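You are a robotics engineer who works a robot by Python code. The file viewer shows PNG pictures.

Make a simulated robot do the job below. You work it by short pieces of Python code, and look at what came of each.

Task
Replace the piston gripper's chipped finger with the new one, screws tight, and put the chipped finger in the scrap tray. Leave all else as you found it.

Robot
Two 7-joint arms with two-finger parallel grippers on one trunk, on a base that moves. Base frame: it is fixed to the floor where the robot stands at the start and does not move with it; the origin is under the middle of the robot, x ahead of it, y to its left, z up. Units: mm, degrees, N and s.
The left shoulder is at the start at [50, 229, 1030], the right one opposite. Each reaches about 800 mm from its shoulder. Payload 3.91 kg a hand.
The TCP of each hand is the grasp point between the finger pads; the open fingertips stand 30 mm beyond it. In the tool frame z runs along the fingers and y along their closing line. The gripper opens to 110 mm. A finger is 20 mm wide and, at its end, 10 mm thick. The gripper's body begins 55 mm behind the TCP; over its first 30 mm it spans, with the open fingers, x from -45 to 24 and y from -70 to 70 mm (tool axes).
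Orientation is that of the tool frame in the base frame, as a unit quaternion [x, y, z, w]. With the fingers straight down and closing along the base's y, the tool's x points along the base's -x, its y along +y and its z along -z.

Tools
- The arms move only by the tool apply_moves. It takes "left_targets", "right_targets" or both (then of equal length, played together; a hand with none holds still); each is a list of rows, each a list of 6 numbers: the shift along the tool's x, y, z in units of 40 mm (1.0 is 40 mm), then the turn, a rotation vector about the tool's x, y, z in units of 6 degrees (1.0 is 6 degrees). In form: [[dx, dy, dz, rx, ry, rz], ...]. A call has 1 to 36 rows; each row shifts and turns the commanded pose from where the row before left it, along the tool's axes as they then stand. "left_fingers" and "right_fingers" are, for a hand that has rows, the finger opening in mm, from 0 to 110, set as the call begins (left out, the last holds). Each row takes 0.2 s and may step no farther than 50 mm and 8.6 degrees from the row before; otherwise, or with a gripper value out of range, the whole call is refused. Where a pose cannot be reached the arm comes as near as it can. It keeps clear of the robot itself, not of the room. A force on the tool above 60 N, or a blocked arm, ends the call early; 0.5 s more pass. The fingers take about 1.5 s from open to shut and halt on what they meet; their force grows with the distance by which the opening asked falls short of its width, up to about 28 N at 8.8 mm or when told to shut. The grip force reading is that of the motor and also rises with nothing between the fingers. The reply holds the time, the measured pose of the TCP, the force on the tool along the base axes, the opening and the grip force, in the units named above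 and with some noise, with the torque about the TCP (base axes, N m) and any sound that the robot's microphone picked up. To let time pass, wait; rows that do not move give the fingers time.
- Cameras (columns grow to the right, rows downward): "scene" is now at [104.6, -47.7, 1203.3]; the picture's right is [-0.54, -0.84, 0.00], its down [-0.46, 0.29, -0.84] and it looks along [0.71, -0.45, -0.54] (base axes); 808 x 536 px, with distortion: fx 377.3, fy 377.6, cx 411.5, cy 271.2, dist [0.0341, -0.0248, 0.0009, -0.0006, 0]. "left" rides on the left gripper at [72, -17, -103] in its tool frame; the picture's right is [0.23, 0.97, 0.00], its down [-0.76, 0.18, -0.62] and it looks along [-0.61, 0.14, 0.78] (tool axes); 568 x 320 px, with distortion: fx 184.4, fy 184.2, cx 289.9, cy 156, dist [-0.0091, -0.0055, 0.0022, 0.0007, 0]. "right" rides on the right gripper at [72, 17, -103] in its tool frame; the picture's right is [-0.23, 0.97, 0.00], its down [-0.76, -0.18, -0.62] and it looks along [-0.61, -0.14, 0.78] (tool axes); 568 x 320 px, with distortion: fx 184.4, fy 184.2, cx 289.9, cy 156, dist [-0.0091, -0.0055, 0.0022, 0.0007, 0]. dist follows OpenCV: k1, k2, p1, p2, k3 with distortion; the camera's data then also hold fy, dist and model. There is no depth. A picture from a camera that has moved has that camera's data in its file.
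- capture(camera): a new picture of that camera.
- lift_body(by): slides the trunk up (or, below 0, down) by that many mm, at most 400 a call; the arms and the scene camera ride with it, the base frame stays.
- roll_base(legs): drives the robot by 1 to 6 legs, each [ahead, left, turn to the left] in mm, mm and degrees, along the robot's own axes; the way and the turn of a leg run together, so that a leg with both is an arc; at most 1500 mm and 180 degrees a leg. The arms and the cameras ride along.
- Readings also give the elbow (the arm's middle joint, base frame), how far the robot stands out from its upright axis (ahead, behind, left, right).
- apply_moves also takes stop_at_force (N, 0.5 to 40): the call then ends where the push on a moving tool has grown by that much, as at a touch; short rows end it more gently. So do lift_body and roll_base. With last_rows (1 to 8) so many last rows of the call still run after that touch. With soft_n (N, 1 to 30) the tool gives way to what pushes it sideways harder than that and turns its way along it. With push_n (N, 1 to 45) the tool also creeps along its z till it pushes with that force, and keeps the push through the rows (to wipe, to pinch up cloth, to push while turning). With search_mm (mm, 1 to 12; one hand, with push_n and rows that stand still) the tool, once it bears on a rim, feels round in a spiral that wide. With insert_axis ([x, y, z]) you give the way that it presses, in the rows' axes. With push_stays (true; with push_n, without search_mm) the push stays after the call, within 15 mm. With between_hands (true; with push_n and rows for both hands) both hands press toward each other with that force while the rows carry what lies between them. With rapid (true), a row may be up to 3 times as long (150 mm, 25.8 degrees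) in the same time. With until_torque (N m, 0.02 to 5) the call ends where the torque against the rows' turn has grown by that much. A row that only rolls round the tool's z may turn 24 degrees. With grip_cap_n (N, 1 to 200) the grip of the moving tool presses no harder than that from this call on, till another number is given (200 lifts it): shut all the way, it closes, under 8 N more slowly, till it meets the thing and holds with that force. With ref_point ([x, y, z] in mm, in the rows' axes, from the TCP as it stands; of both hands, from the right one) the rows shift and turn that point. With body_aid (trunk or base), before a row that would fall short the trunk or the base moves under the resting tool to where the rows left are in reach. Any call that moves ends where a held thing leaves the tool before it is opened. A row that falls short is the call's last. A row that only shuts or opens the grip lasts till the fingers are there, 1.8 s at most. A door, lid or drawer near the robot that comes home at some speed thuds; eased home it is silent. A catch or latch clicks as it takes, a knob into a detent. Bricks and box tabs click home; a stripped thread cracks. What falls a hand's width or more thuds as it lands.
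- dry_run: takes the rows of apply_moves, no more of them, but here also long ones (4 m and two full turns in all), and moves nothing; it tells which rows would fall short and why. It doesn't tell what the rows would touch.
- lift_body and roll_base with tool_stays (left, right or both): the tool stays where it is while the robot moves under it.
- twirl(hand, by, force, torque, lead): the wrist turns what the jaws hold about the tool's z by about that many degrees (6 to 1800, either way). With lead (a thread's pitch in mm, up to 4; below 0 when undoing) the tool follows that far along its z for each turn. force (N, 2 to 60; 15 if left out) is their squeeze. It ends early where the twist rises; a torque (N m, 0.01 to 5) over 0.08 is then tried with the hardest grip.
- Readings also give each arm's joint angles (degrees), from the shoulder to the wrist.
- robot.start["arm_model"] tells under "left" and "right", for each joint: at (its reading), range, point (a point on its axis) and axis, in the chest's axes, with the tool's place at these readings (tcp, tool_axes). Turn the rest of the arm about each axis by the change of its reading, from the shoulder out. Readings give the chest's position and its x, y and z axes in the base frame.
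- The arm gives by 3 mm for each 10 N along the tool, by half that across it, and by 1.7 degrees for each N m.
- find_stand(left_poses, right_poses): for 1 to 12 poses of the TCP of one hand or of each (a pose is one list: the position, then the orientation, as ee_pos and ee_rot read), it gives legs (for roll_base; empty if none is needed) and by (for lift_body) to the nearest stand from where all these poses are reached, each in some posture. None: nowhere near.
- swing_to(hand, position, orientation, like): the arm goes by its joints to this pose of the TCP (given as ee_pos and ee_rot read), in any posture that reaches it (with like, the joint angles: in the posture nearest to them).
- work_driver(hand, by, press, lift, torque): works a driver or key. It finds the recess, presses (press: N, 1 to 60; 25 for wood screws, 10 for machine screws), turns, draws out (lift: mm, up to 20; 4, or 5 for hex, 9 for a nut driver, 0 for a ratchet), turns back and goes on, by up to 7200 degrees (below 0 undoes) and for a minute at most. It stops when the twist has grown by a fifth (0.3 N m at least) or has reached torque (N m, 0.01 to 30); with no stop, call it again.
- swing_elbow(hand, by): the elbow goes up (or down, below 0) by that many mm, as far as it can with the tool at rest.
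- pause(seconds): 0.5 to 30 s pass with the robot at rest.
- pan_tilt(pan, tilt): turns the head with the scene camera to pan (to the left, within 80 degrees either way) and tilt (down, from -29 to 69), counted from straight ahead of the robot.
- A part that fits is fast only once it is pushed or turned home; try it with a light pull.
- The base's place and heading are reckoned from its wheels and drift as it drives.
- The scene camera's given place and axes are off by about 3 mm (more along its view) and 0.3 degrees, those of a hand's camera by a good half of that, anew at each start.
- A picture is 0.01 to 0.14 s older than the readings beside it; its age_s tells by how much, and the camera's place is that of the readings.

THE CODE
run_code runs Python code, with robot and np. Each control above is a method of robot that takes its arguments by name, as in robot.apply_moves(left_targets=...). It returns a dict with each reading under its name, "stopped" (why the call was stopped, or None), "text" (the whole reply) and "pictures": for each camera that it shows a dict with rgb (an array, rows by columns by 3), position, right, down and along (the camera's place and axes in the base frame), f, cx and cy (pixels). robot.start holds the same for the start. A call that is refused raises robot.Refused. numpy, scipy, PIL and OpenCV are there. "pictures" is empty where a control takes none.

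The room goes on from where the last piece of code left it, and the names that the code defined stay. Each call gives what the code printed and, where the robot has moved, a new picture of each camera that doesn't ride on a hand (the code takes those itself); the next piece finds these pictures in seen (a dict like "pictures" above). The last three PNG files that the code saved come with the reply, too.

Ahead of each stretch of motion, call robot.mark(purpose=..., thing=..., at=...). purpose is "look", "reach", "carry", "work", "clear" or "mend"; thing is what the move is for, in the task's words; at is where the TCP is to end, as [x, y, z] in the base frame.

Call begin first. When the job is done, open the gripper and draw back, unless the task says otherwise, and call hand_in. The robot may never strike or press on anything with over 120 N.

Request:
begin()

```text
The code runs in /workdir/runs/start0.
clock: 0.0
left_ee_pos: [284.8, 51.3, 1177.5]
left_ee_rot: [0.0, 1.0, -0.001, 0.0]
left_force: [0.0, 0.0, -0.5]
left_ft_torque: [0.01, 0.02, 0.03]
left_finger_gap: 110.1
left_grasp_force: 0.0
left_joint angles: [130.4, 19.9, -70.7, 93.2, -45.5, 115.2, -89.4]
left_elbow: [270.8, 320.3, 1226.4]
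right_ee_pos: [321.0, -265.1, 1170.0]
right_ee_rot: [0.0, 1.0, 0.0, 0.0]
right_force: [0.4, 0.1, -0.5]
right_ft_torque: [-0.02, 0.01, 0.02]
right_finger_gap: 110.0
right_grasp_force: 0.1
right_joint angles: [-5.7, 136.9, 42.4, 98.7, -36.2, 105.7, -142.2]
right_elbow: [88.1, -429.7, 1261.8]
trunk travel left (down, up): [-250.0, 253.0]
robot x, y, heading: [1.3, -2.7, 0.2]
stands out: [368.0, 295.0, 383.0, 506.0]
chest position: [-0.0, -0.4, 1029.7]
chest axes: [[1.0, 0.0, 0.0], [0.0, 1.0, 0.0], [0.0, 0.0, 1.0]]
head pan, tilt: [-32.4, 32.9]
at 0 s; pictures: scene
```

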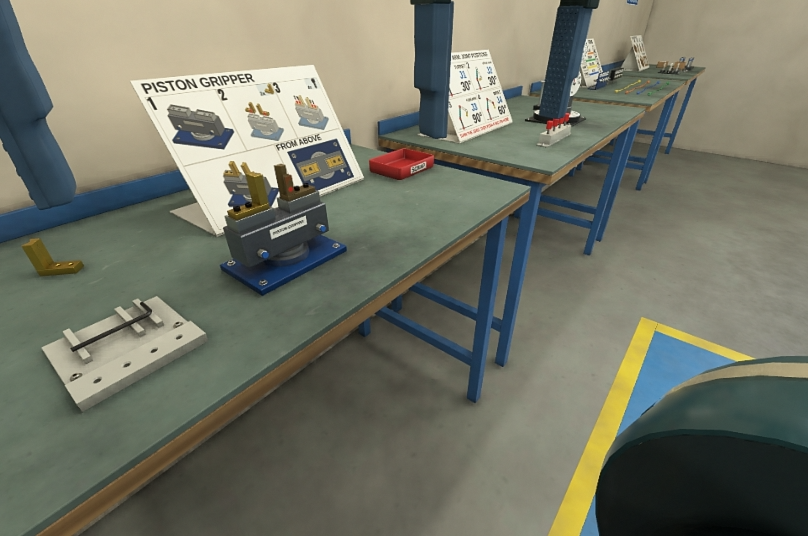

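```python
from PIL import Image
import cv2, json
print(robot.start.keys())
print({k:(v if k!='pictures' else None) for k,v in robot.start.items() if k not in('text',)})
def save(p,name,scale=1,crop=None):
    im=Image.fromarray(p['rgb'])
    if crop: im=im.crop(crop)
    if scale!=1: im=im.resize((int(im.width*scale),int(im.height*scale)),Image.BICUBIC)
    im.save(name)
P={}
for c in ['scene','left','right']:
    r=robot.capture(camera=c)
    p=r['pictures'][c]; P[c]=p
    print(c,{k:v for k,v in p.items() if k!='rgb'})
save(P['scene'],'s0.png',3,(0,60,450,420))
save(P['left'],'l0.png',2)
save(P['right'],'r0.png',2)
```

```text
dict_keys(['stopped', 'text', 'clock', 'left_ee_pos', 'left_ee_rot', 'left_force', 'left_ft_torque', 'left_finger_gap', 'left_grasp_force', 'left_joint angles', 'left_elbow', 'right_ee_pos', 'right_ee_rot', 'right_force', 'right_ft_torque', 'right_finger_gap', 'right_grasp_force', 'right_joint angles', 'right_elbow', 'trunk travel left (down, up)', 'robot x, y, heading', 'stands out', 'chest position', 'chest axes', 'head pan, tilt', 'pictures', 'arm_model'])
{'stopped': None, 'clock': 0.0, 'left_ee_pos': [284.8, 51.3, 1177.5], 'left_ee_rot': [0.0, 1.0, -0.001, 0.0], 'left_force': [0.0, 0.0, -0.5], 'left_ft_torque': [0.01, 0.02, 0.03], 'left_finger_gap': 110.1, 'left_grasp_force': 0.0, 'left_joint angles': [130.4, 19.9, -70.7, 93.2, -45.5, 115.2, -89.4], 'left_elbow': [270.8, 320.3, 1226.4], 'right_ee_pos': [321.0, -265.1, 1170.0], 'right_ee_rot': [0.0, 1.0, 0.0, 0.0], 'right_force': [0.4, 0.1, -0.5], 'right_ft_torque': [-0.02, 0.01, 0.02], 'right_finger_gap': 110.0, 'right_grasp_force': 0.1, 'right_joint angles': [-5.7, 136.9, 42.4, 98.7, -36.2, 105.7, -142.2], 'right_elbow': [88.1, -429.7, 1261.8], 'trunk travel left (down, up)': [-250.0, 253.0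], 'robot x, y, heading': [1.3, -2.7, 0.2], 'stands out': [368.0, 295.0, 383.0, 506.0], 'chest position': [-0.0, -0.4, 1029.7], 'chest axes': [[1.0, 0.0, 0.0], [0.0, 1.0, 0.0], [0.0, 0.0, 1.0]], 'head pan, tilt': [-32.4, 32.9], 'pictures': None, 'arm_model': {'left': {'at': [130.45, 19.94, -70.65, 93.2, -45.51, 115.16, -89.36], 'range': [[-66.0, 170.0], [-23.0, 147.0], [-147.0, 147.0], [2.0, 144.0], [-164.0, 164.0], [-115.0, 115.0], [-172.0, 172.0]], 'point': [[50.0, 164.6, 0.0], [50.0, 229.0, 0.0], [116.5, 260.7, 56.7], [272.4, 317.0, 198.3], [285.7, 236.0, 251.9], [283.7, 51.4, 338.8], [283.7, 51.4, 283.8]], 'axis': [[0.0, -1.0, 0.0], [-0.6488, 0.0, 0.761], [-0.7154, -0.341, -0.6099], [0.6981, -0.3114, -0.6447], [0.0101, 0.9046, -0.4261], [0.9999, -0.0107, 0.001], [-0.001, 0.001, 1.0]], 'slides': [False, False, False, False, False, False, False], 'tcp': [283.8, 51.2, 148.8], 'tool_axes': [[-1.0, -0.0005, -0.001], [-0.0005, 1.0, -0.001], [0.001, -0.001, -1.0]]}, 'right': {'at': [-5.73, 136.93, 42.4, 98.65, -36.2, 105.69, -142.24], 'range': [[-66.0, 170.0], [-23.0, 147.0], [-147.0, 147.0], [2.0, 144.0], [-164.0, 164.0], [-115.0, 115.0], [-172.0, 172.0]], 'point': [[50.0, -164.6, 0.0], [50.0, -229.0, 0.0], [56.8, -292.5, 67.6], [88.2, -430.8, 233.0], [165.1, -386.3, 274.5], [320.3, -265.9, 329.8], [320.3, -265.9, 274.8]], 'axis': [[0.0, -1.0, 0.0], [-0.995, 0.0, 0.0999], [0.073, -0.6829, 0.7269], [-0.6206, 0.5394, 0.5691], [0.7608, 0.5898, 0.2707], [-0.6128, 0.7902, 0.0007], [-0.0002, 0.0007, -1.0]], 'slides': [False, False, False, False, False, False, False], 'tcp': [320.2, -265.8, 139.8], 'tool_axes': [[-1.0, -0.0005, 0.0002], [-0.0005, 1.0, 0.0007], [-0.0002, 0.0007, -1.0]]}}}
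scene {'position': array([ 104.6,  -47.7, 1203.3]), 'right': array([-0.5354, -0.8446,  0.    ]), 'down': array([-0.459 ,  0.291 , -0.8394]), 'along': array([ 0.709 , -0.4494, -0.5435]), 'f': 377.3, 'cx': 411.5, 'cy': 271.2, 'fy': 377.6, 'dist': array([ 0.0341, -0.0248,  0.0009, -0.0006,  0.    ]), 'model': 'radial', 'age_s': 0.069}
left {'position': array([ 211.1,   34.3, 1280.7]), 'right': array([-0.228 ,  0.9736, -0.0015]), 'down': array([0.7608, 0.1792, 0.6238]), 'along': array([ 0.6076,  0.141 , -0.7816]), 'f': 184.4, 'cx': 289.9, 'cy': 156.0, 'fy': 184.2, 'dist': array([-0.0091, -0.0055,  0.0022,  0.0007,  0.    ]), 'model': 'radial', 'age_s': 0.067}
right {'position': array([ 247.7, -250.5, 1272.1]), 'right': array([2.254e-01, 9.743e-01, 5.000e-04]), 'down': array([ 0.7628, -0.1767,  0.622 ]), 'along': array([ 0.6061, -0.1398, -0.7831]), 'f': 184.4, 'cx': 289.9, 'cy': 156.0, 'fy': 184.2, 'dist': array([-0.0091, -0.0055,  0.0022,  0.0007,  0.    ]), 'model': 'radial', 'age_s': 0.065}
at 0 s; pictures: s0.png, l0.png, r0.png
```

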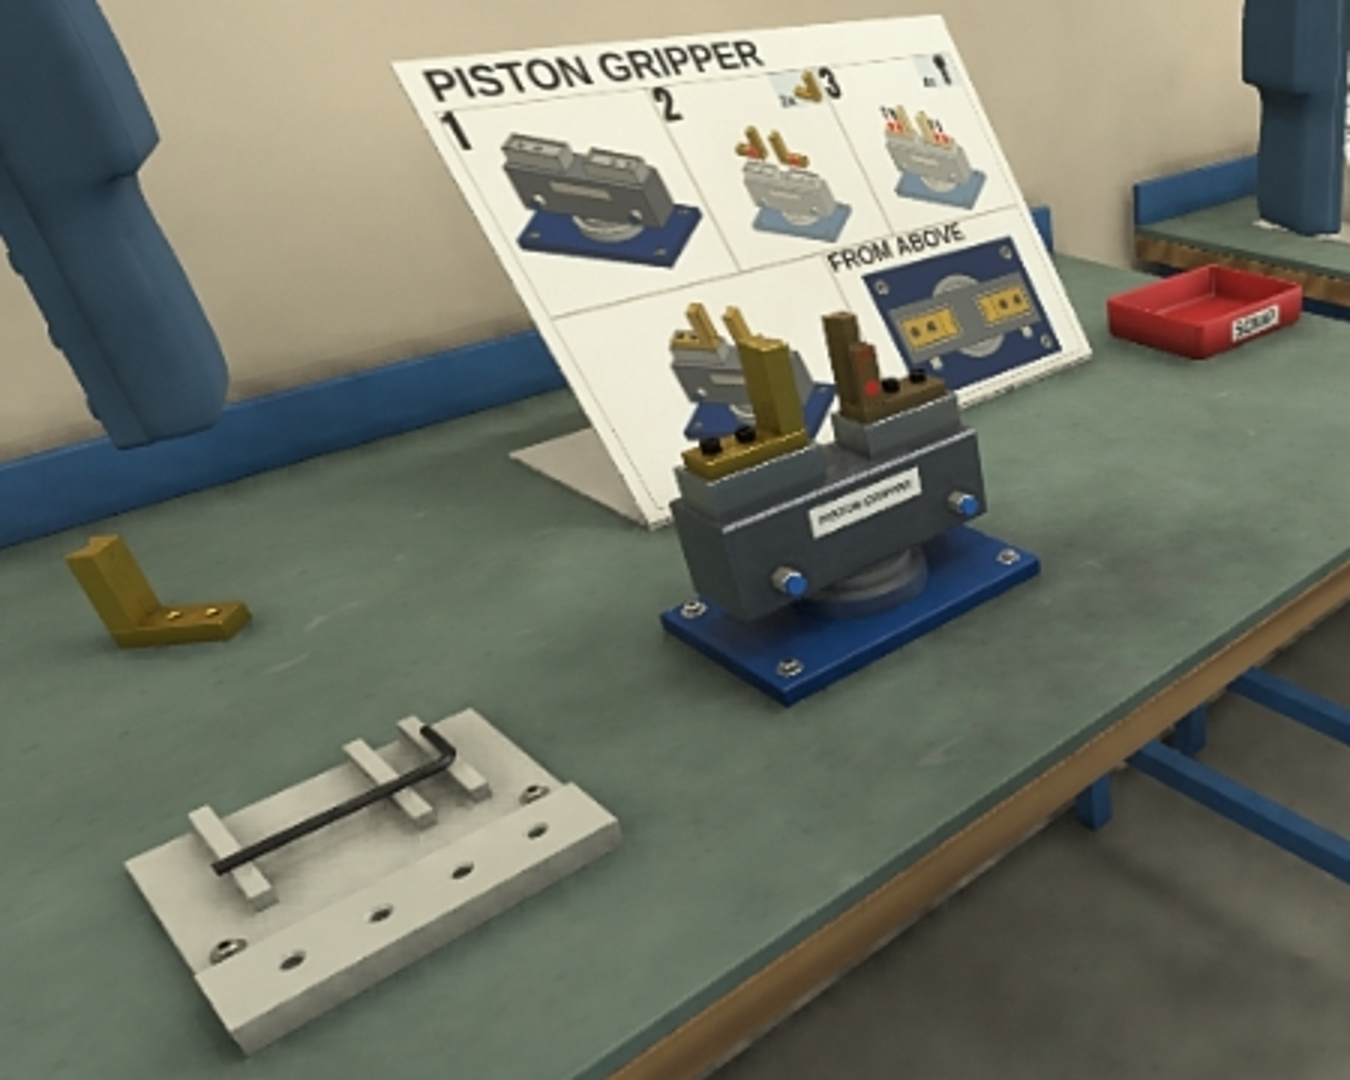

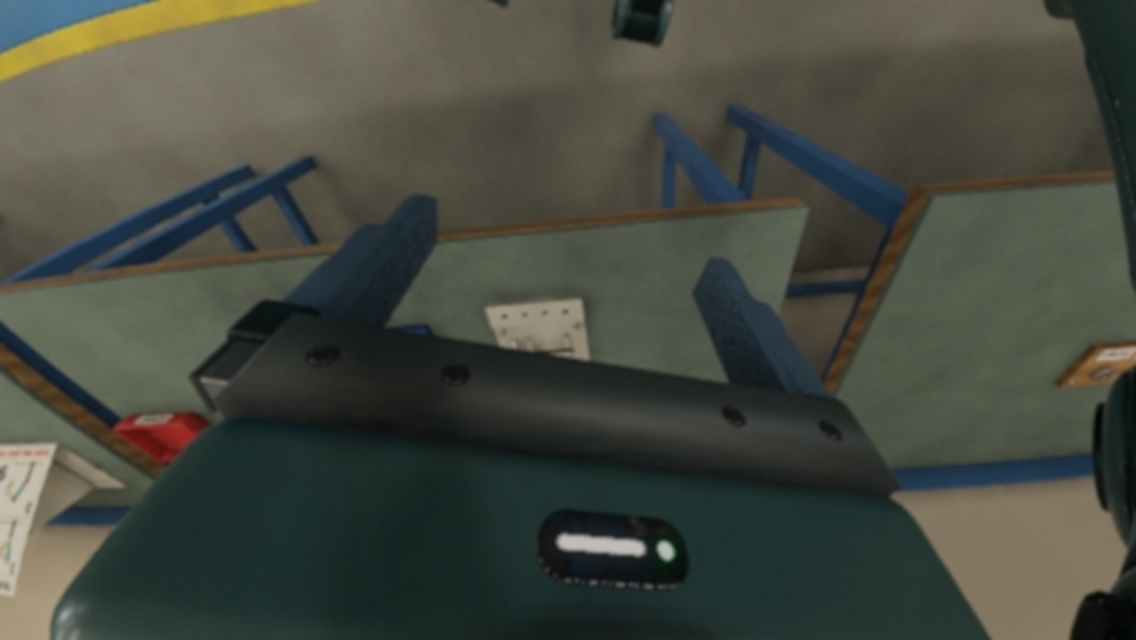

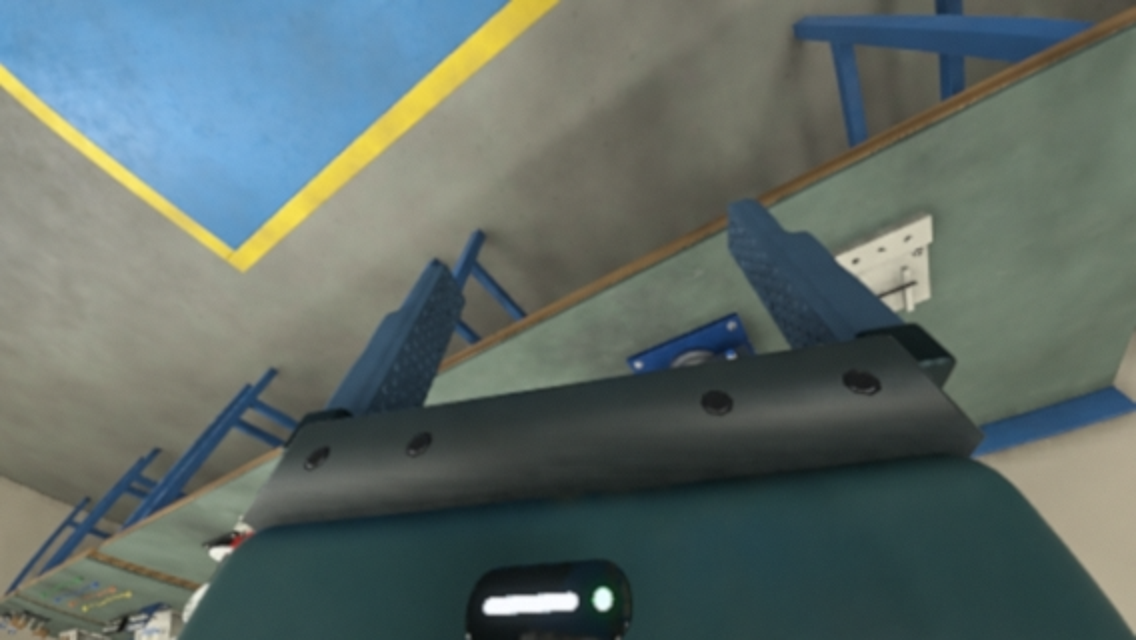

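```python
from scipy.spatial.transform import Rotation as Rot
from PIL import ImageDraw
def K(p): return np.array([[p['f'],0,p['cx']],[0,p.get('fy',p['f']),p['cy']],[0,0,1.]])
def Rc(p):
    M=np.array([p['right'],p['down'],p['along']],float).T
    U,S,Vt=np.linalg.svd(M); return U@Vt
def ray(p,uv):
    n=cv2.undistortPoints(np.array([[uv]],float),K(p),np.array(p['dist'],float))[0,0]
    d=Rc(p)@np.array([n[0],n[1],1]); return np.array(p['position'],float),d/np.linalg.norm(d)
def proj(p,X):
    X=np.atleast_2d(np.array(X,float)); Xc=(X-np.array(p['position']))@Rc(p)
    uv,_=cv2.projectPoints(Xc,np.zeros(3),np.zeros(3),K(p),np.array(p['dist'],float)); return uv[:,0,:]
def onz(p,uv,z):
    o,d=ray(p,uv); return o+d*(z-o[2])/d[2]
def tri(*obs):
    A=np.zeros((3,3));b=np.zeros(3)
    for p,uv in obs:
        o,d=ray(p,uv); M=np.eye(3)-np.outer(d,d); A+=M;b+=M@o
    X=np.linalg.solve(A,b)
    return X.round(1),[np.round(proj(p,X)[0]-uv,1) for p,uv in obs]
def zoom(p,name,box,s=8,pts=None,lines=None,grid=10,gamma=1.0):
    x0,y0,x1,y1=box
    a=p['rgb']
    if gamma!=1: a=(255*(a/255.)**gamma).astype(np.uint8)
    im=Image.fromarray(a).crop(box).resize(((x1-x0)*s,(y1-y0)*s),Image.BICUBIC)
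    d=ImageDraw.Draw(im)
    f=lambda u,v:((u-x0+.5)*s,(v-y0+.5)*s)
    if grid:
        for x in range((x0//grid+1)*grid,x1,grid):
            X=f(x,0)[0]; d.line([X,0,X,8],fill='yellow'); d.text((X+2,8),str(x),fill='yellow')
        for y in range((y0//grid+1)*grid,y1,grid):
            Y=f(0,y)[1]; d.line([0,Y,8,Y],fill='yellow'); d.text((10,Y-5),str(y),fill='yellow')
        for x in range((x0//grid+1)*grid,x1,grid):
            for y in range((y0//grid+1)*grid,y1,grid):
                X,Y=f(x,y); d.rectangle([X-.5,Y-.5,X+.5,Y+.5],fill='cyan')
    if pts is not None:
        for u,v in proj(p,pts):
            X,Y=f(u,v); d.line([X-5,Y,X+5,Y],fill='magenta'); d.line([X,Y-5,X,Y+5],fill='magenta')
    if lines is not None:
        for L in lines:
            d.line([f(u,v) for u,v in proj(p,L)],fill='magenta')
    if name: im.save(name)
    return im
zoom(P['scene'],'a.png',(30,280,220,420),7)
zoom(P['left'],'b.png',(190,135,310,195),10)
zoom(P['right'],'c.png',(305,95,480,195),8)
```

```text
at 0 s; pictures: a.png, b.png, c.png
```

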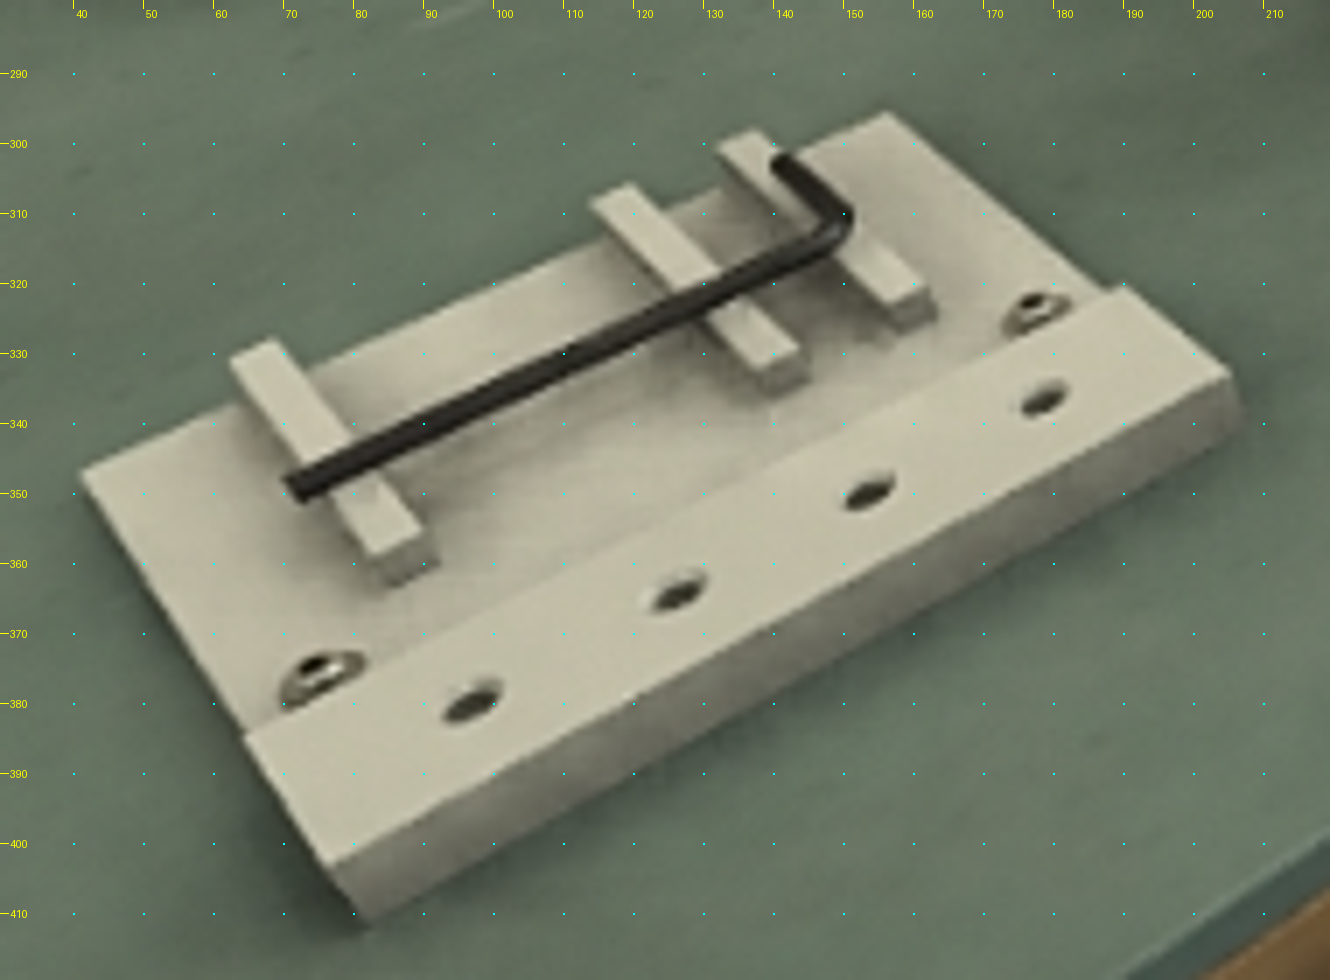

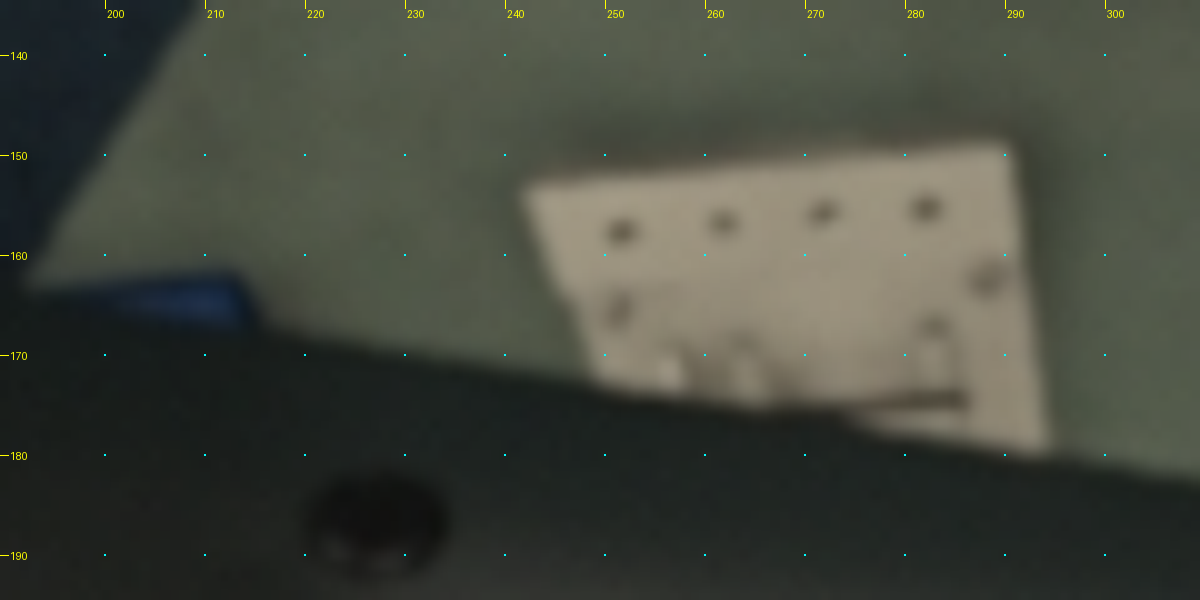

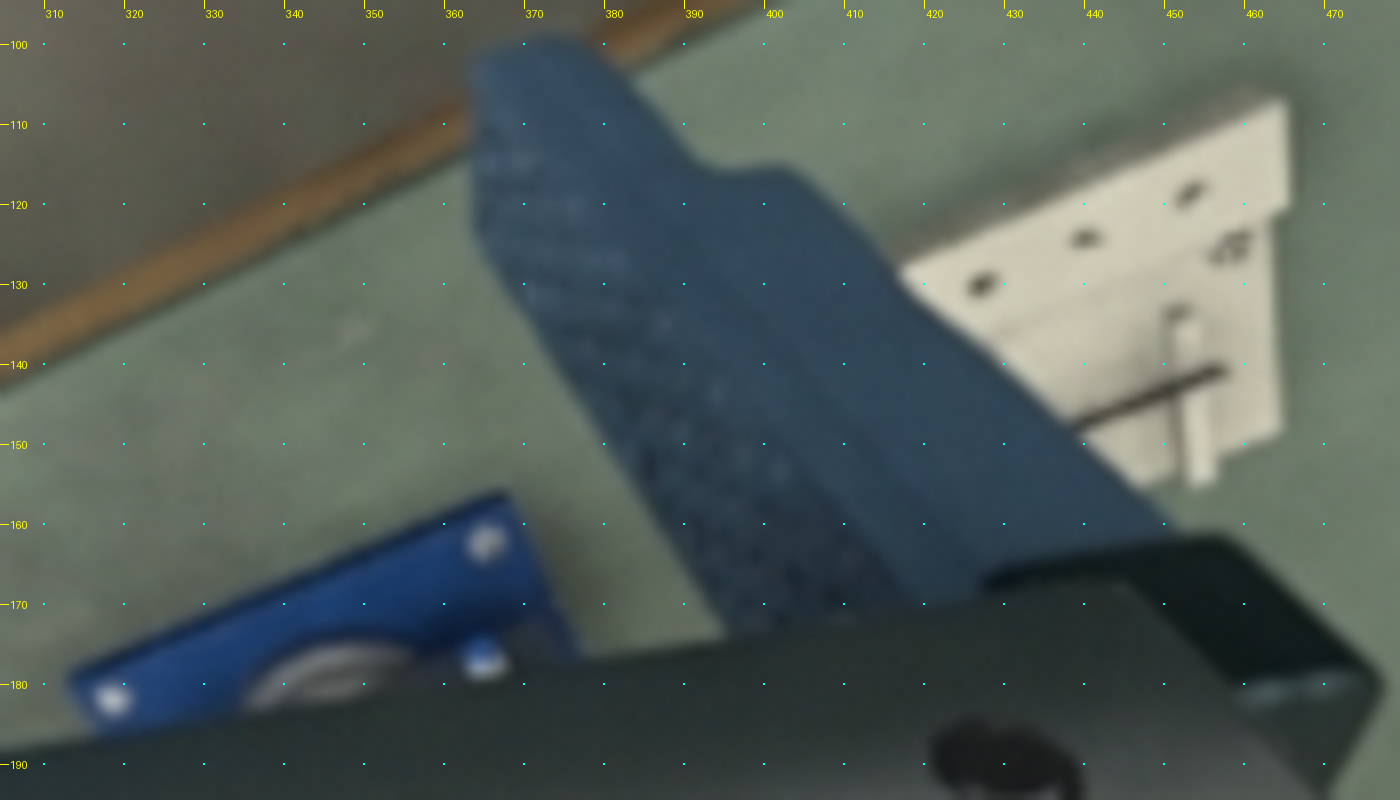

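```python
S,L,R=P['scene'],P['left'],P['right']
print('h1',tri((S,(97,380)),(L,(282.2,155.3)),(R,(453.3,118.6))))
print('h2',tri((S,(126.5,364.3)),(L,(271.8,155.8)),(R,(440.1,124.3))))
print('h3',tri((S,(153.6,350)),(L,(261.9,156.8)),(R,(427.2,130.1))))
print('h4',tri((S,(178.6,336.5)),(L,(251.7,157.7))))
print('corner',tri((S,(76.5,403)),(L,(290.7,149)),(R,(465,107.3))))
print('corner2',tri((S,(205.3,332.7)),(L,(241.5,153.2))))
print('plate corner',tri((S,(41,347.2)),(R,(464.7,148.5))))
print('tip',tri((S,(71.2,349.7)),(L,(286.3,174.3)),(R,(457.7,140.8))))
print('bolt',tri((S,(263,282)),(R,(365.3,162.3))))
print('bolt2',tri((S,(336,245.3)),(R,(318.6,182))))
zoom(S,'a.png',(210,150,360,300),8)
zoom(S,'b.png',(10,225,100,290),10)
zoom(S,'c.png',(130,60,370,240),6,grid=0)
```

```text
h1 (array([531.4,  87.3, 874. ]), [array([3.2, 0.3]), array([0.3, 0.5]), array([ 0.8, -0.2])])
h2 (array([540.1,  59.3, 874.7]), [array([3.4, 0.3]), array([0.4, 0.7]), array([ 0.8, -0.4])])
h3 (array([551.4,  32.4, 873.5]), [array([3.1, 0.3]), array([0.3, 0.8]), array([ 0.7, -0.4])])
h4 (array([546.6,   5. , 886.9]), [array([ 0.6, -0.6]), array([ 0.3, -0.1])])
corner (array([505. , 104.7, 874.5]), [array([2.3, 1. ]), array([-0. ,  0.7]), array([ 0.7, -0.4])])
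corner2 (array([536.8, -23.2, 886.9]), [array([ 0.7, -0.8]), array([ 0.4, -0.2])])
plate corner (array([647.6, 156.1, 863.2]), [array([1. , 0.6]), array([0.5, 0.3])])
tip (array([599.3, 114.2, 877.7]), [array([2.9, 0.3]), array([0.3, 0.8]), array([ 0.5, -0.5])])
bolt (array([ 634.4, -114.2,  868.7]), [array([1.6, 1.1]), array([0.8, 0.7])])
bolt2 (array([ 687.4, -256.6,  866.7]), [array([1.2, 0.8]), array([0.6, 0.6])])
at 0 s; pictures: a.png, b.png, c.png
```

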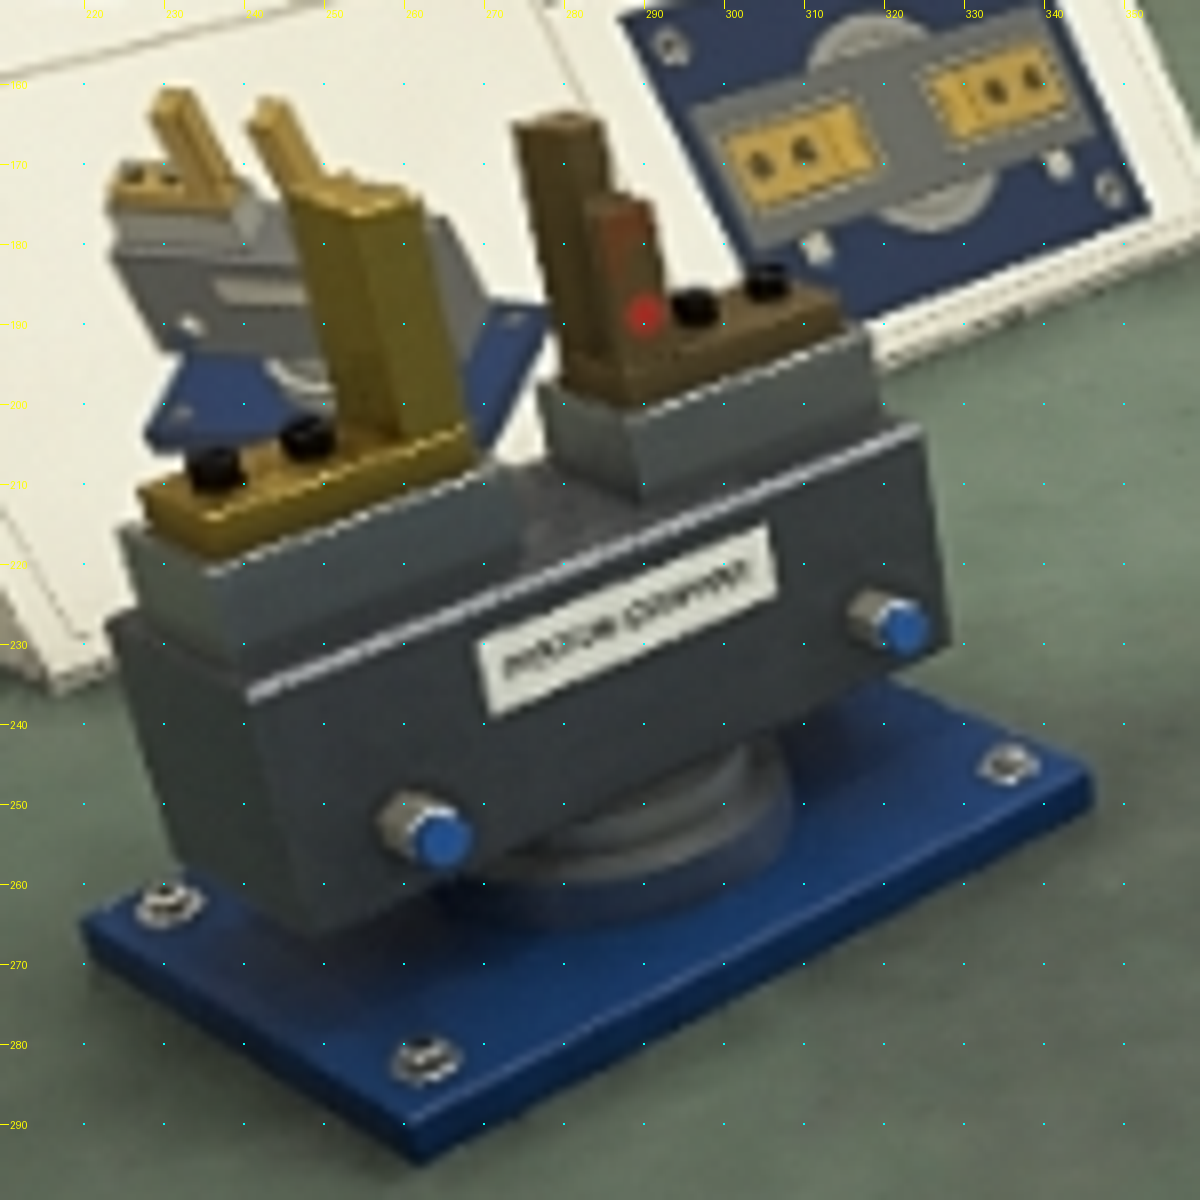

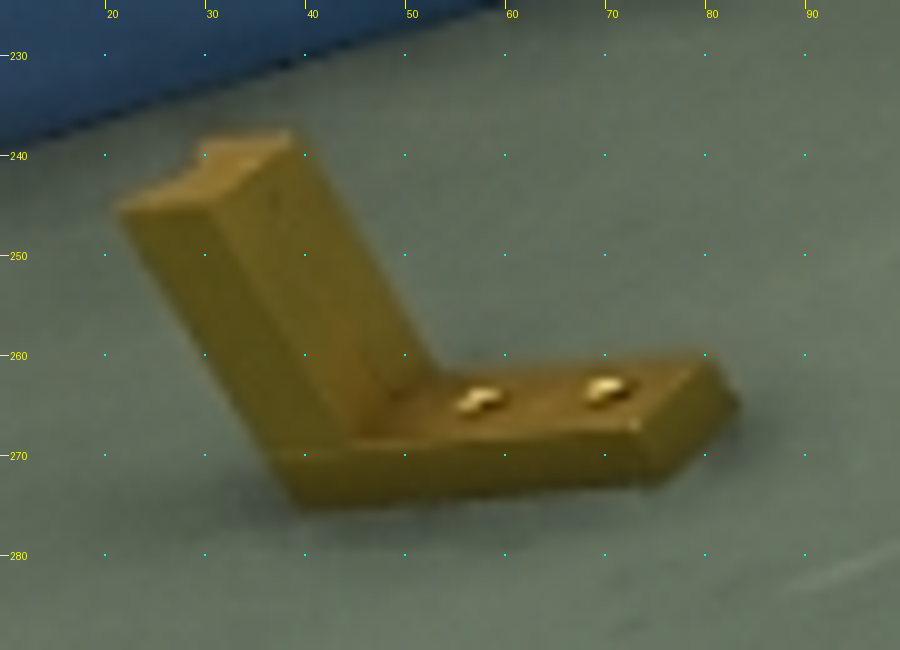

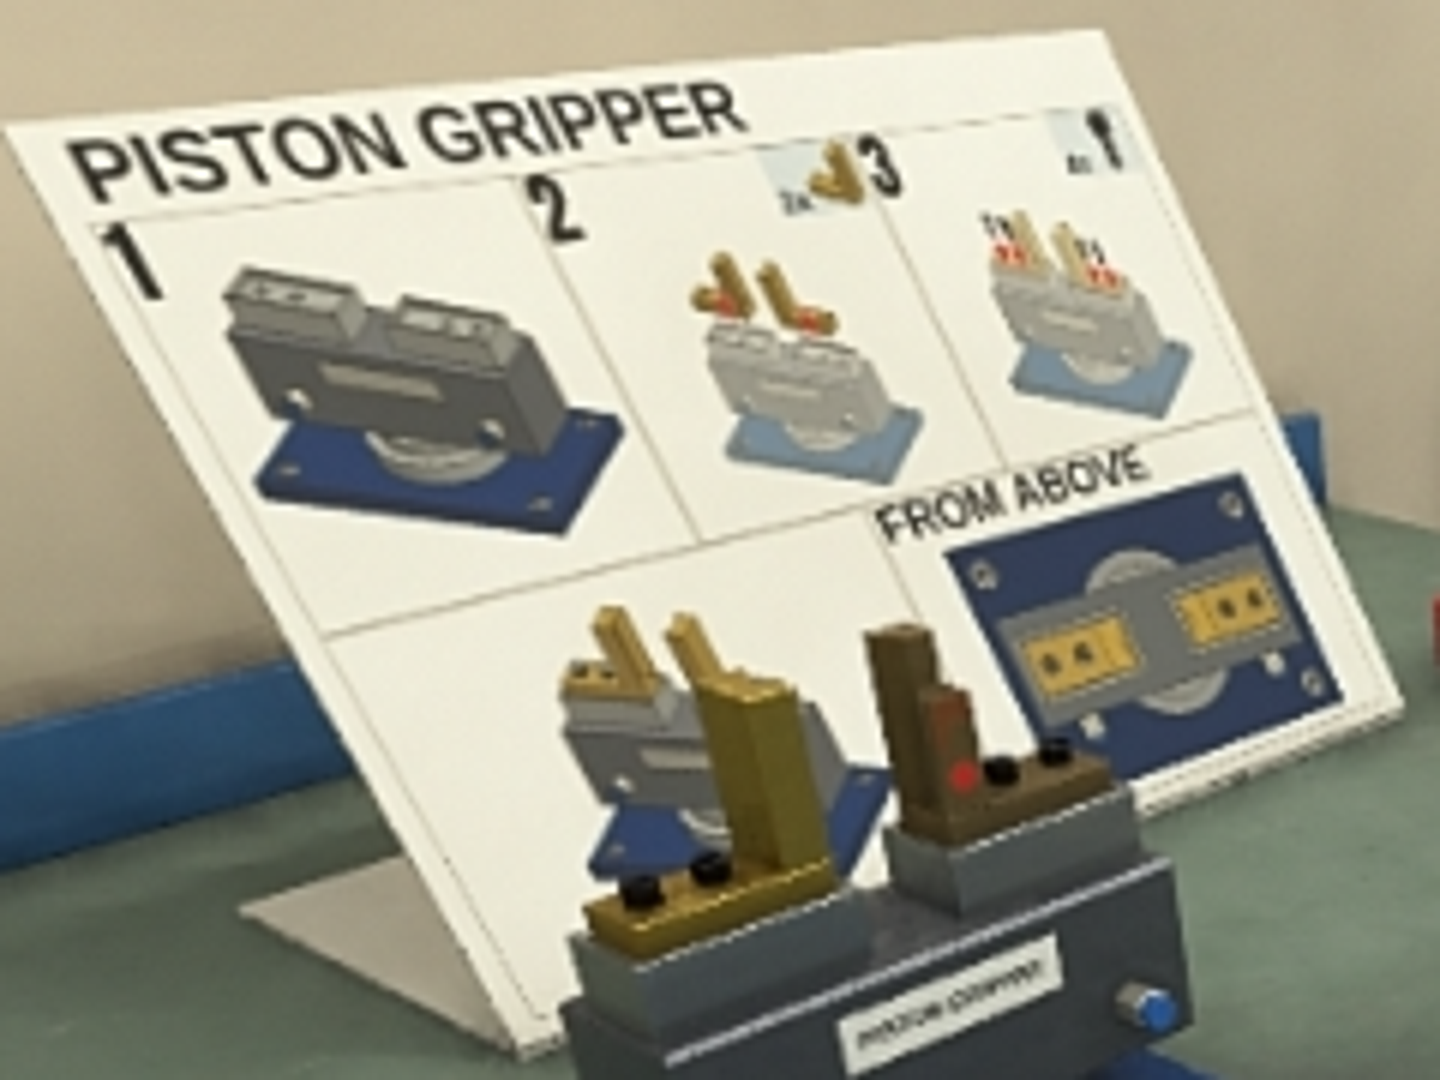

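```python
zt=857
for n,uv,z in [('edge1',(25,535),zt),('edge2',(530,184),zt),('edge3',(300,343),zt),('back1',(0,243),zt),('newf fl',(39.5,275.5),zt),('newf fr',(75.5,272.8),zt),('newf br',(83.5,265),zt),
   ('plate c front',(262,295),zt),('plate right',(346.3,251),zt),('plate left',(220.8,269),zt),
   ('tray a',(400,180.5),zt),('tray b',(433.5,167),zt),('tray c',(370,171),zt),('sheet l',(216,236),zt),('sheet r',(364,180),zt),('sheet back',(170,211),zt),
   ('keytip',(71.2,349.7),878),('bend',(150.5,311.5),878),('short',(140.5,302.3),878),('rack c',(82,411.5),zt),('rack c2',(207,340),zt),
   ('legA',(474,401),0),('legB',(500,364),0),('legC',(366,333),0)]:
    print(n,onz(S,uv,z).round(0))
for n,uv,z in [('tbl corner',(402,103),zt),('leg',(329,57),0),('leg2',(367,54),0),('leg3',(154,79),0),('e',(220,120),zt)]:
    print(n,onz(L,uv,z).round(0))
```

```text
edge1 [392. 143. 857.]
edge2 [ 744. -820.  857.]
edge3 [ 489. -120.  857.]
back1 [1058.  272.  857.]
newf fl [873. 189. 857.]
newf fr [851. 139. 857.]
newf br [874. 129. 857.]
plate c front [ 622. -105.  857.]
plate right [ 678. -269.  857.]
plate left [735. -65. 857.]
tray a [ 950. -547.  857.]
tray b [ 997. -690.  857.]
tray c [1063. -515.  857.]
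sheet l [868. -79. 857.]
sheet r [1005. -467.  857.]
sheet back [1049.  -15.  857.]
keytip [601. 117. 878.]
bend [633.  34. 878.]
short [664.  45. 878.]
rack c [513. 109. 857.]
rack c2 [560. -20. 857.]
legA [ 776. -756.    0.]
legB [ 862. -973.    0.]
legC [1339. -579.    0.]
tbl corner [320. 335. 857.]
leg [379. 322.   0.]
leg2 [309. 545.   0.]
leg3 [ 768. -777.    0.]
e [467. -90. 857.]
at 0 s; pictures: none, as the robot has not moved
```

```python
from scipy.optimize import least_squares
AM=robot.start['arm_model']
def fk(h,q,links=False):
    m=AM[h]; Rm=np.eye(3); t=np.zeros(3); pts=[]
    for i in range(7):
        a=np.array(m['axis'][i]);a=a/np.linalg.norm(a); p=np.array(m['point'][i])
        pts.append(Rm@p+t)
        Ri=Rot.from_rotvec(a*np.radians(q[i]-m['at'][i])).as_matrix()
        t=Rm@(p-Ri@p)+t; Rm=Rm@Ri
    T=Rm@np.array(m['tcp'])+t; A=Rm@np.array(m['tool_axes']).T
    return (T,A,pts) if links else (T,A)
def ik(h,pos,A,q0=None,w=0.02):
    m=AM[h]; rg=np.array(m['range']); q0=np.clip(np.array(m['at'] if q0 is None else q0,float),rg[:,0]+.5,rg[:,1]-.5)
    def f(q):
        T,B=fk(h,q); return np.r_[T-pos,np.degrees(Rot.from_matrix(B@A.T).as_rotvec())*3,w*(q-q0)]
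    s=least_squares(f,q0,bounds=(rg[:,0],rg[:,1]),max_nfev=60)
    return s.x.round(0),np.linalg.norm(f(s.x)[:6]).round(1)
for h in ['left','right']:
    m=AM[h];pt=np.array(m['point']); print(np.linalg.norm(pt[3]-pt[1]),np.linalg.norm(pt[5]-pt[3]))
    q=list(m['at']); 
    for e in [2,10,30,60]:
        q[3]=e; T,A,pts=fk(h,q,True); print(e,np.linalg.norm(pts[5]-pts[1]))
th=np.radians(20.2); U=np.array([np.cos(th),np.sin(th),0]); V=np.array([-np.sin(th),np.cos(th),0]); Z=np.array([0,0,1.])
def B2W(u,v,z): return u*U+v*V+z*Z
def W2B(X): X=np.array(X); return np.array([X@U,X@V,X[2]])
def frame(z,x):
    z=np.array(z,float);z/=np.linalg.norm(z);x=np.array(x,float);x=x-z*(x@z);x/=np.linalg.norm(x);return np.array([x,np.cross(z,x),z]).T
def pose(p,A): return list(map(float,p))+list(map(float,Rot.from_matrix(A).as_quat()))
print(onz(L,(320,20),0),onz(L,(250,2),100))
for uu in (870,1000):
  try:
    r=robot.find_stand(left_poses=[pose(B2W(uu,-140,910),frame(-Z,V))]); print(r)
  except Exception as e: print(e)
zoom(L,'a.png',(200,0,400,60),6)
```

```text
310.6906017246096 300.6847186007297
2 610.6719187585005
10 611.2296511094172
30 599.629148897953
60 548.3393125484954
310.5985833837624 300.720235434864
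2 610.6121064759116
10 611.1746880474441
30 599.5873368554375
60 548.3192155457862
[212.70860218 206.02210116   0.        ] [ 221.16278981 -168.72366778  100.        ]
{'stopped': None, 'text': 'legs: [[225.0, 0.0, 0.0], [0.0, 0.0, -30.0]]\nby: 0.0', 'legs': [[225.0, 0.0, 0.0], [0.0, 0.0, -30.0]], 'by': 0.0, 'pictures': {}}
{'stopped': None, 'text': 'legs: [[225.0, 0.0, 0.0], [0.0, 0.0, -60.0]]\nby: 0.0', 'legs': [[225.0, 0.0, 0.0], [0.0, 0.0, -60.0]], 'by': 0.0, 'pictures': {}}
at 0 s; pictures: scene, a.png
```

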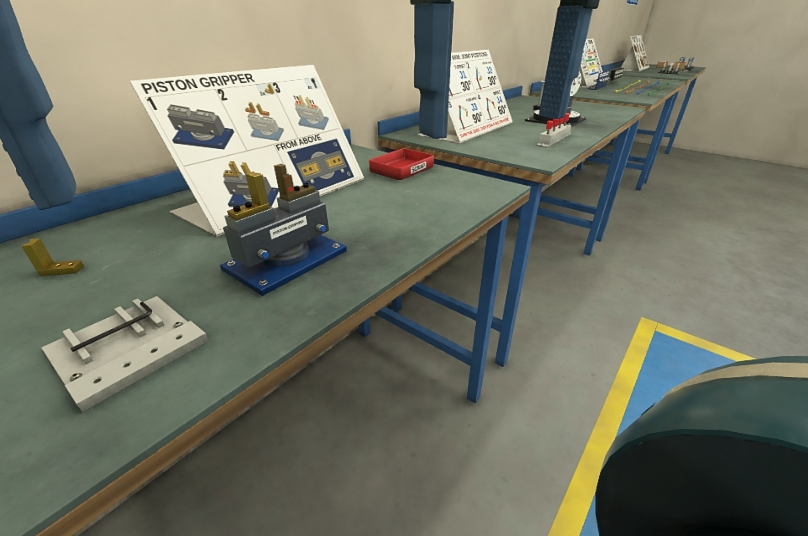

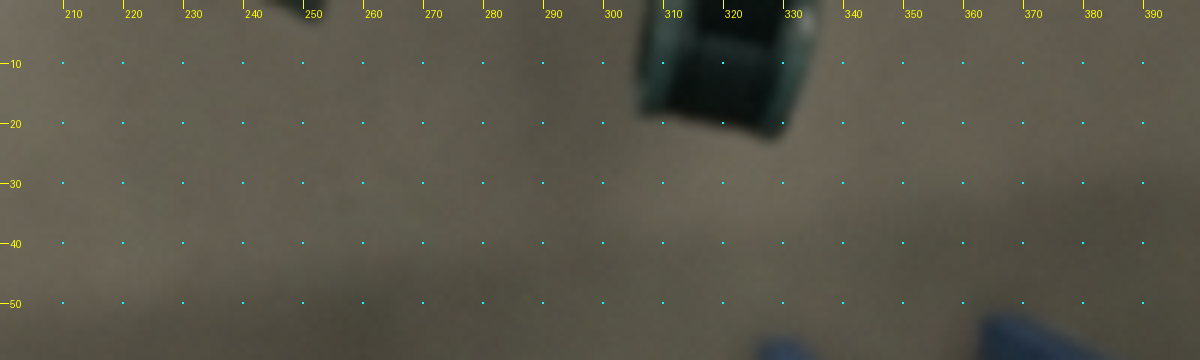

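```python
def rotz(a): return Rot.from_euler('z',a,degrees=True).as_matrix()
def lean(xdir,t):
    # tool x toward horizontal xdir; fingers tipped toward xdir by t degrees
    xdir=np.array(xdir,float);xdir/=np.linalg.norm(xdir);t=np.radians(t)
    return frame(xdir*np.sin(t)-Z*np.cos(t),xdir*np.cos(t)+Z*np.sin(t))
fdir=-.70*U-.72*V
tests=[('left','key',B2W(605,-125,900),lean(-V,0)),('left','hand',B2W(560,-400,1130),lean(-V,45)),('left','screw',B2W(607,-465,1000),lean(-V,0)),('left','screw up',B2W(607,-465,1070),lean(-V,0)),
('left','hole',B2W(528,-188,910),lean(-V,0)),('left','chip',B2W(607,-430,1010),lean(-V,30)),('left','tray',B2W(735,-888,915),lean(.6*U-.8*V,35)),
('left','newf',B2W(872,-137,910),lean(fdir,-12)),('left','newf0',B2W(877,-132,910),lean(fdir,0)),('left','jaw',B2W(607,-435,1030),lean(-V,-12)),
('right','hand',B2W(560,-470,1140),frame(V-Z,U)),('right','screw',B2W(607,-465,1060),lean(U+V,0))]
seeds={'left':[[60,60,-60,90,-30,80,-60],[90,30,-70,90,-45,90,-60],[40,80,-30,90,-30,60,-60]],'right':[[40,60,40,80,-36,80,0],[60,40,60,60,-60,80,0]]}
for (u0,v0,hd,lift) in [(210,-560,0,150),(210,-560,-8,150)]:
    print(u0,v0,hd,lift)
    c=B2W(u0,v0,1030+lift); Rb=rotz(hd)
    for h,n,p,A in tests:
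        res=[ik(h,Rb.T@(p-c),Rb.T@A,s) for s in seeds[h]]
        q,e=min(res,key=lambda r:r[1]); print(' ',h,n,q,e, 'elbow',W2B(Rb@fk(h,q,True)[2][3]+c).round(0))
```

```text
210 -560 0 150
  left key [ 46. 114. -80. 113. -85.  55. -71.] 0.0 elbow [ 366.  -63. 1258.]
  left hand [ 73. 112. -56. 138. -41.  64. -47.] 0.0 elbow [ 350.  -55. 1220.]
  left screw [ 73.  61. -69. 131. -92. 100.  -2.] 0.0 elbow [ 578. -172. 1138.]
  left screw up [ 85.  60. -66. 129. -80. 106.  -0.] 0.0 elbow [ 586. -178. 1173.]
  left hole [ 51. 123. -87. 135. -97.  54. -56.] 0.0 elbow [ 319.  -68. 1277.]
  left chip [ 59.  92. -61. 135. -76.  62. -30.] 0.0 elbow [ 453.  -75. 1185.]
  left tray [  75.   -5.  -86.   54. -124.   55.   33.] 0.0 elbow [ 599. -509. 1102.]
  left newf [  73.   69.  -81.   59. -101.   74. -123.] 0.0 elbow [ 551. -140. 1145.]
  left newf0 [  79.   60.  -88.   35.  -87.   81. -139.] 0.0 elbow [ 584. -178. 1148.]
  left jaw [ 80.  59. -71. 130. -87. 113.  -0.] 0.0 elbow [ 588. -182. 1156.]
  right hand [ 69. -11. -53.  96. -99.  88.  77.] 0.0 elbow [ 472. -821. 1083.]
  right screw [103. -23. -90.  67. -77.  87.  25.] 10.5 elbow [ 480. -755. 1242.]
210 -560 -8 150
  left key [ 46. 125. -90. 114. -80.  47. -77.] 0.0 elbow [ 385.  -93. 1292.]
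  left hand [ 79. 128. -62. 140. -37.  66. -52.] 0.0 elbow [ 331.  -76. 1223.]
  left screw [ 67.  74. -63. 137. -90.  98.  -0.] 0.0 elbow [ 587. -170. 1148.]
  left screw up [ 79.  72. -59. 135. -77. 107.   2.] 0.0 elbow [ 598. -180. 1169.]
  left hole [ 51. 135. -97. 136. -95.  46. -61.] 0.0 elbow [ 331. -100. 1307.]
  left chip [ 59. 108. -66. 139. -70.  54. -36.] 0.0 elbow [ 449.  -87. 1227.]
  left tray [  69.    7.  -77.   67. -133.   62.   38.] 0.0 elbow [ 628. -503. 1073.]
  left newf [  59.   83.  -71.   65.  -99.   71. -122.] 0.0 elbow [ 552. -137. 1156.]
  left newf0 [  68.   76.  -77.   46.  -88.   81. -137.] 0.0 elbow [ 580. -163. 1149.]
  left jaw [ 74.  72. -64. 136. -85. 113.   2.] 0.0 elbow [ 597. -179. 1157.]
  right hand [ 85. -11. -68.  89. -81.  70.  70.] 0.0 elbow [ 447. -859. 1161.]
  right screw [105. -23. -90.  73. -76.  79.  23.] 40.6 elbow [ 448. -789. 1252.]
at 0 s; pictures: none, as the robot has not moved
```

```python
def ikm(h,pos,A,seedl=None):
    m=AM[h]; rg=np.array(m['range']); mid=rg.mean(1); half=(rg[:,1]-rg[:,0])/2
    best=None
    for q0 in (seedl or seeds[h][:2]):
        def f(q):
            T,B=fk(h,q); mg=half-np.abs(q-mid)
            return np.r_[T-pos,np.degrees(Rot.from_matrix(B@A.T).as_rotvec())*3,0.03*np.maximum(0,45-mg),0.002*(q-q0)]
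        s=least_squares(f,np.array(q0,float),bounds=(rg[:,0],rg[:,1]),max_nfev=30)
        e=np.linalg.norm(f(s.x)[:6]); mg=(half-np.abs(s.x-mid)).min()
        if best is None or (e>1,-mg)<(best[1]>1,-best[2]): best=(s.x.round(0),round(e,1),round(mg))
    return best
tests=[('left','key',B2W(605,-125,900),lean(-V,0)),('left','screw up',B2W(607,-465,1050),lean(-V,0)),
('left','tray',B2W(735,-888,915),lean(.6*U-.8*V,40)),
('left','newf',B2W(865,-145,910),lean(fdir,-25)),('left','jaw',B2W(607,-440,1030),lean(-V,-25)),
('right','screw',B2W(607,-455,1060),lean(U+V,0))]
import time;t=time.time()
for (u0,v0,hd,lift) in [(210,-460,20,170),(210,-530,20,170),(210,-600,20,170),(210,-530,10,170),(210,-460,10,170)]:
    print(u0,v0,hd,lift)
    c=B2W(u0,v0,1030+lift); Rb=rotz(hd)
    for h,n,p,A in tests:
        q,e,mg=ikm(h,Rb.T@(p-c),Rb.T@A); print(' ',h,n,q,e,mg)
print(time.time()-t)
```

```text
210 -460 20 170
  left key [  83.   71. -103.  111. -100.   73.  -47.] 0.0 33
  left screw up [ 110.   14. -104.  101.  -73.   78.   -7.] 0.0 37
  left tray [  66.  -23.  -90.   48. -133.   28.   30.] 121.2 0
  left newf [  83.   29. -102.   54. -111.   68. -101.] 0.0 45
  left jaw [ 110.    2. -111.   92.  -73.   95.   -6.] 0.0 20
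  right screw [ 111.   14. -104.  100.  -71.   78.   37.] 0.0 37
210 -530 20 170
  left key [  83.   77. -102.  105.  -97.   72.  -61.] 0.0 39
  left screw up [ 112.   26. -107.  109.  -73.   77.  -12.] 0.0 35
  left tray [  68.  -23.  -90.   45. -128.   34.   26.] 64.6 0
  left newf [  82.   35. -100.   50. -110.   65. -110.] 0.0 47
  left jaw [ 113.   13. -115.  103.  -74.   92.   -8.] 0.0 23
  right screw [107.   2. -99.  89. -73.  82.  39.] 0.1 25
210 -600 20 170
  left key [  83.   81. -102.   96.  -93.   71.  -74.] 0.0 44
  left screw up [ 112.   39. -108.  115.  -76.   80.  -18.] 0.0 29
  left tray [  70.  -23.  -90.   42. -121.   41.   20.] 11.8 0
  left newf [  80.   37.  -95.   41. -108.   61. -122.] 0.0 39
  left jaw [ 116.   25. -120.  111.  -78.   90.  -12.] 0.0 25
  right screw [ 107.  -12. -100.   73.  -71.   83.   37.] 0.0 11
210 -530 10 170
  left key [ 69.  94. -91. 112. -97.  69. -61.] 0.0 32
  left screw up [ 113.   40. -108.  119.  -76.   79.   -5.] 0.0 25
  left tray [  71.  -23.  -90.   35. -122.   39.   25.] 18.7 0
  left newf [  78.   54.  -94.   66. -116.   67. -104.] 0.0 48
  left jaw [ 115.   26. -118.  113.  -75.   92.   -2.] 0.0 23
  right screw [104. -10. -96.  78. -75.  85.  32.] 0.0 13
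210 -460 10 170
  left key [  76.   88.  -98.  119. -101.   71.  -47.] 0.0 25
  left screw up [ 111.   27. -106.  110.  -74.   78.   -0.] 0.0 34
  left tray [  70.  -23.  -90.   38. -128.   32.   30.] 73.1 0
  left newf [  82.   48.  -99.   69. -116.   70.  -94.] 0.0 45
  left jaw [ 113.   14. -115.  102.  -71.   93.    0.] 0.0 22
  right screw [ 110.    1. -103.   90.  -69.   78.   29.] 0.0 24
6.427322864532471
at 0 s; pictures: none, as the robot has not moved
```

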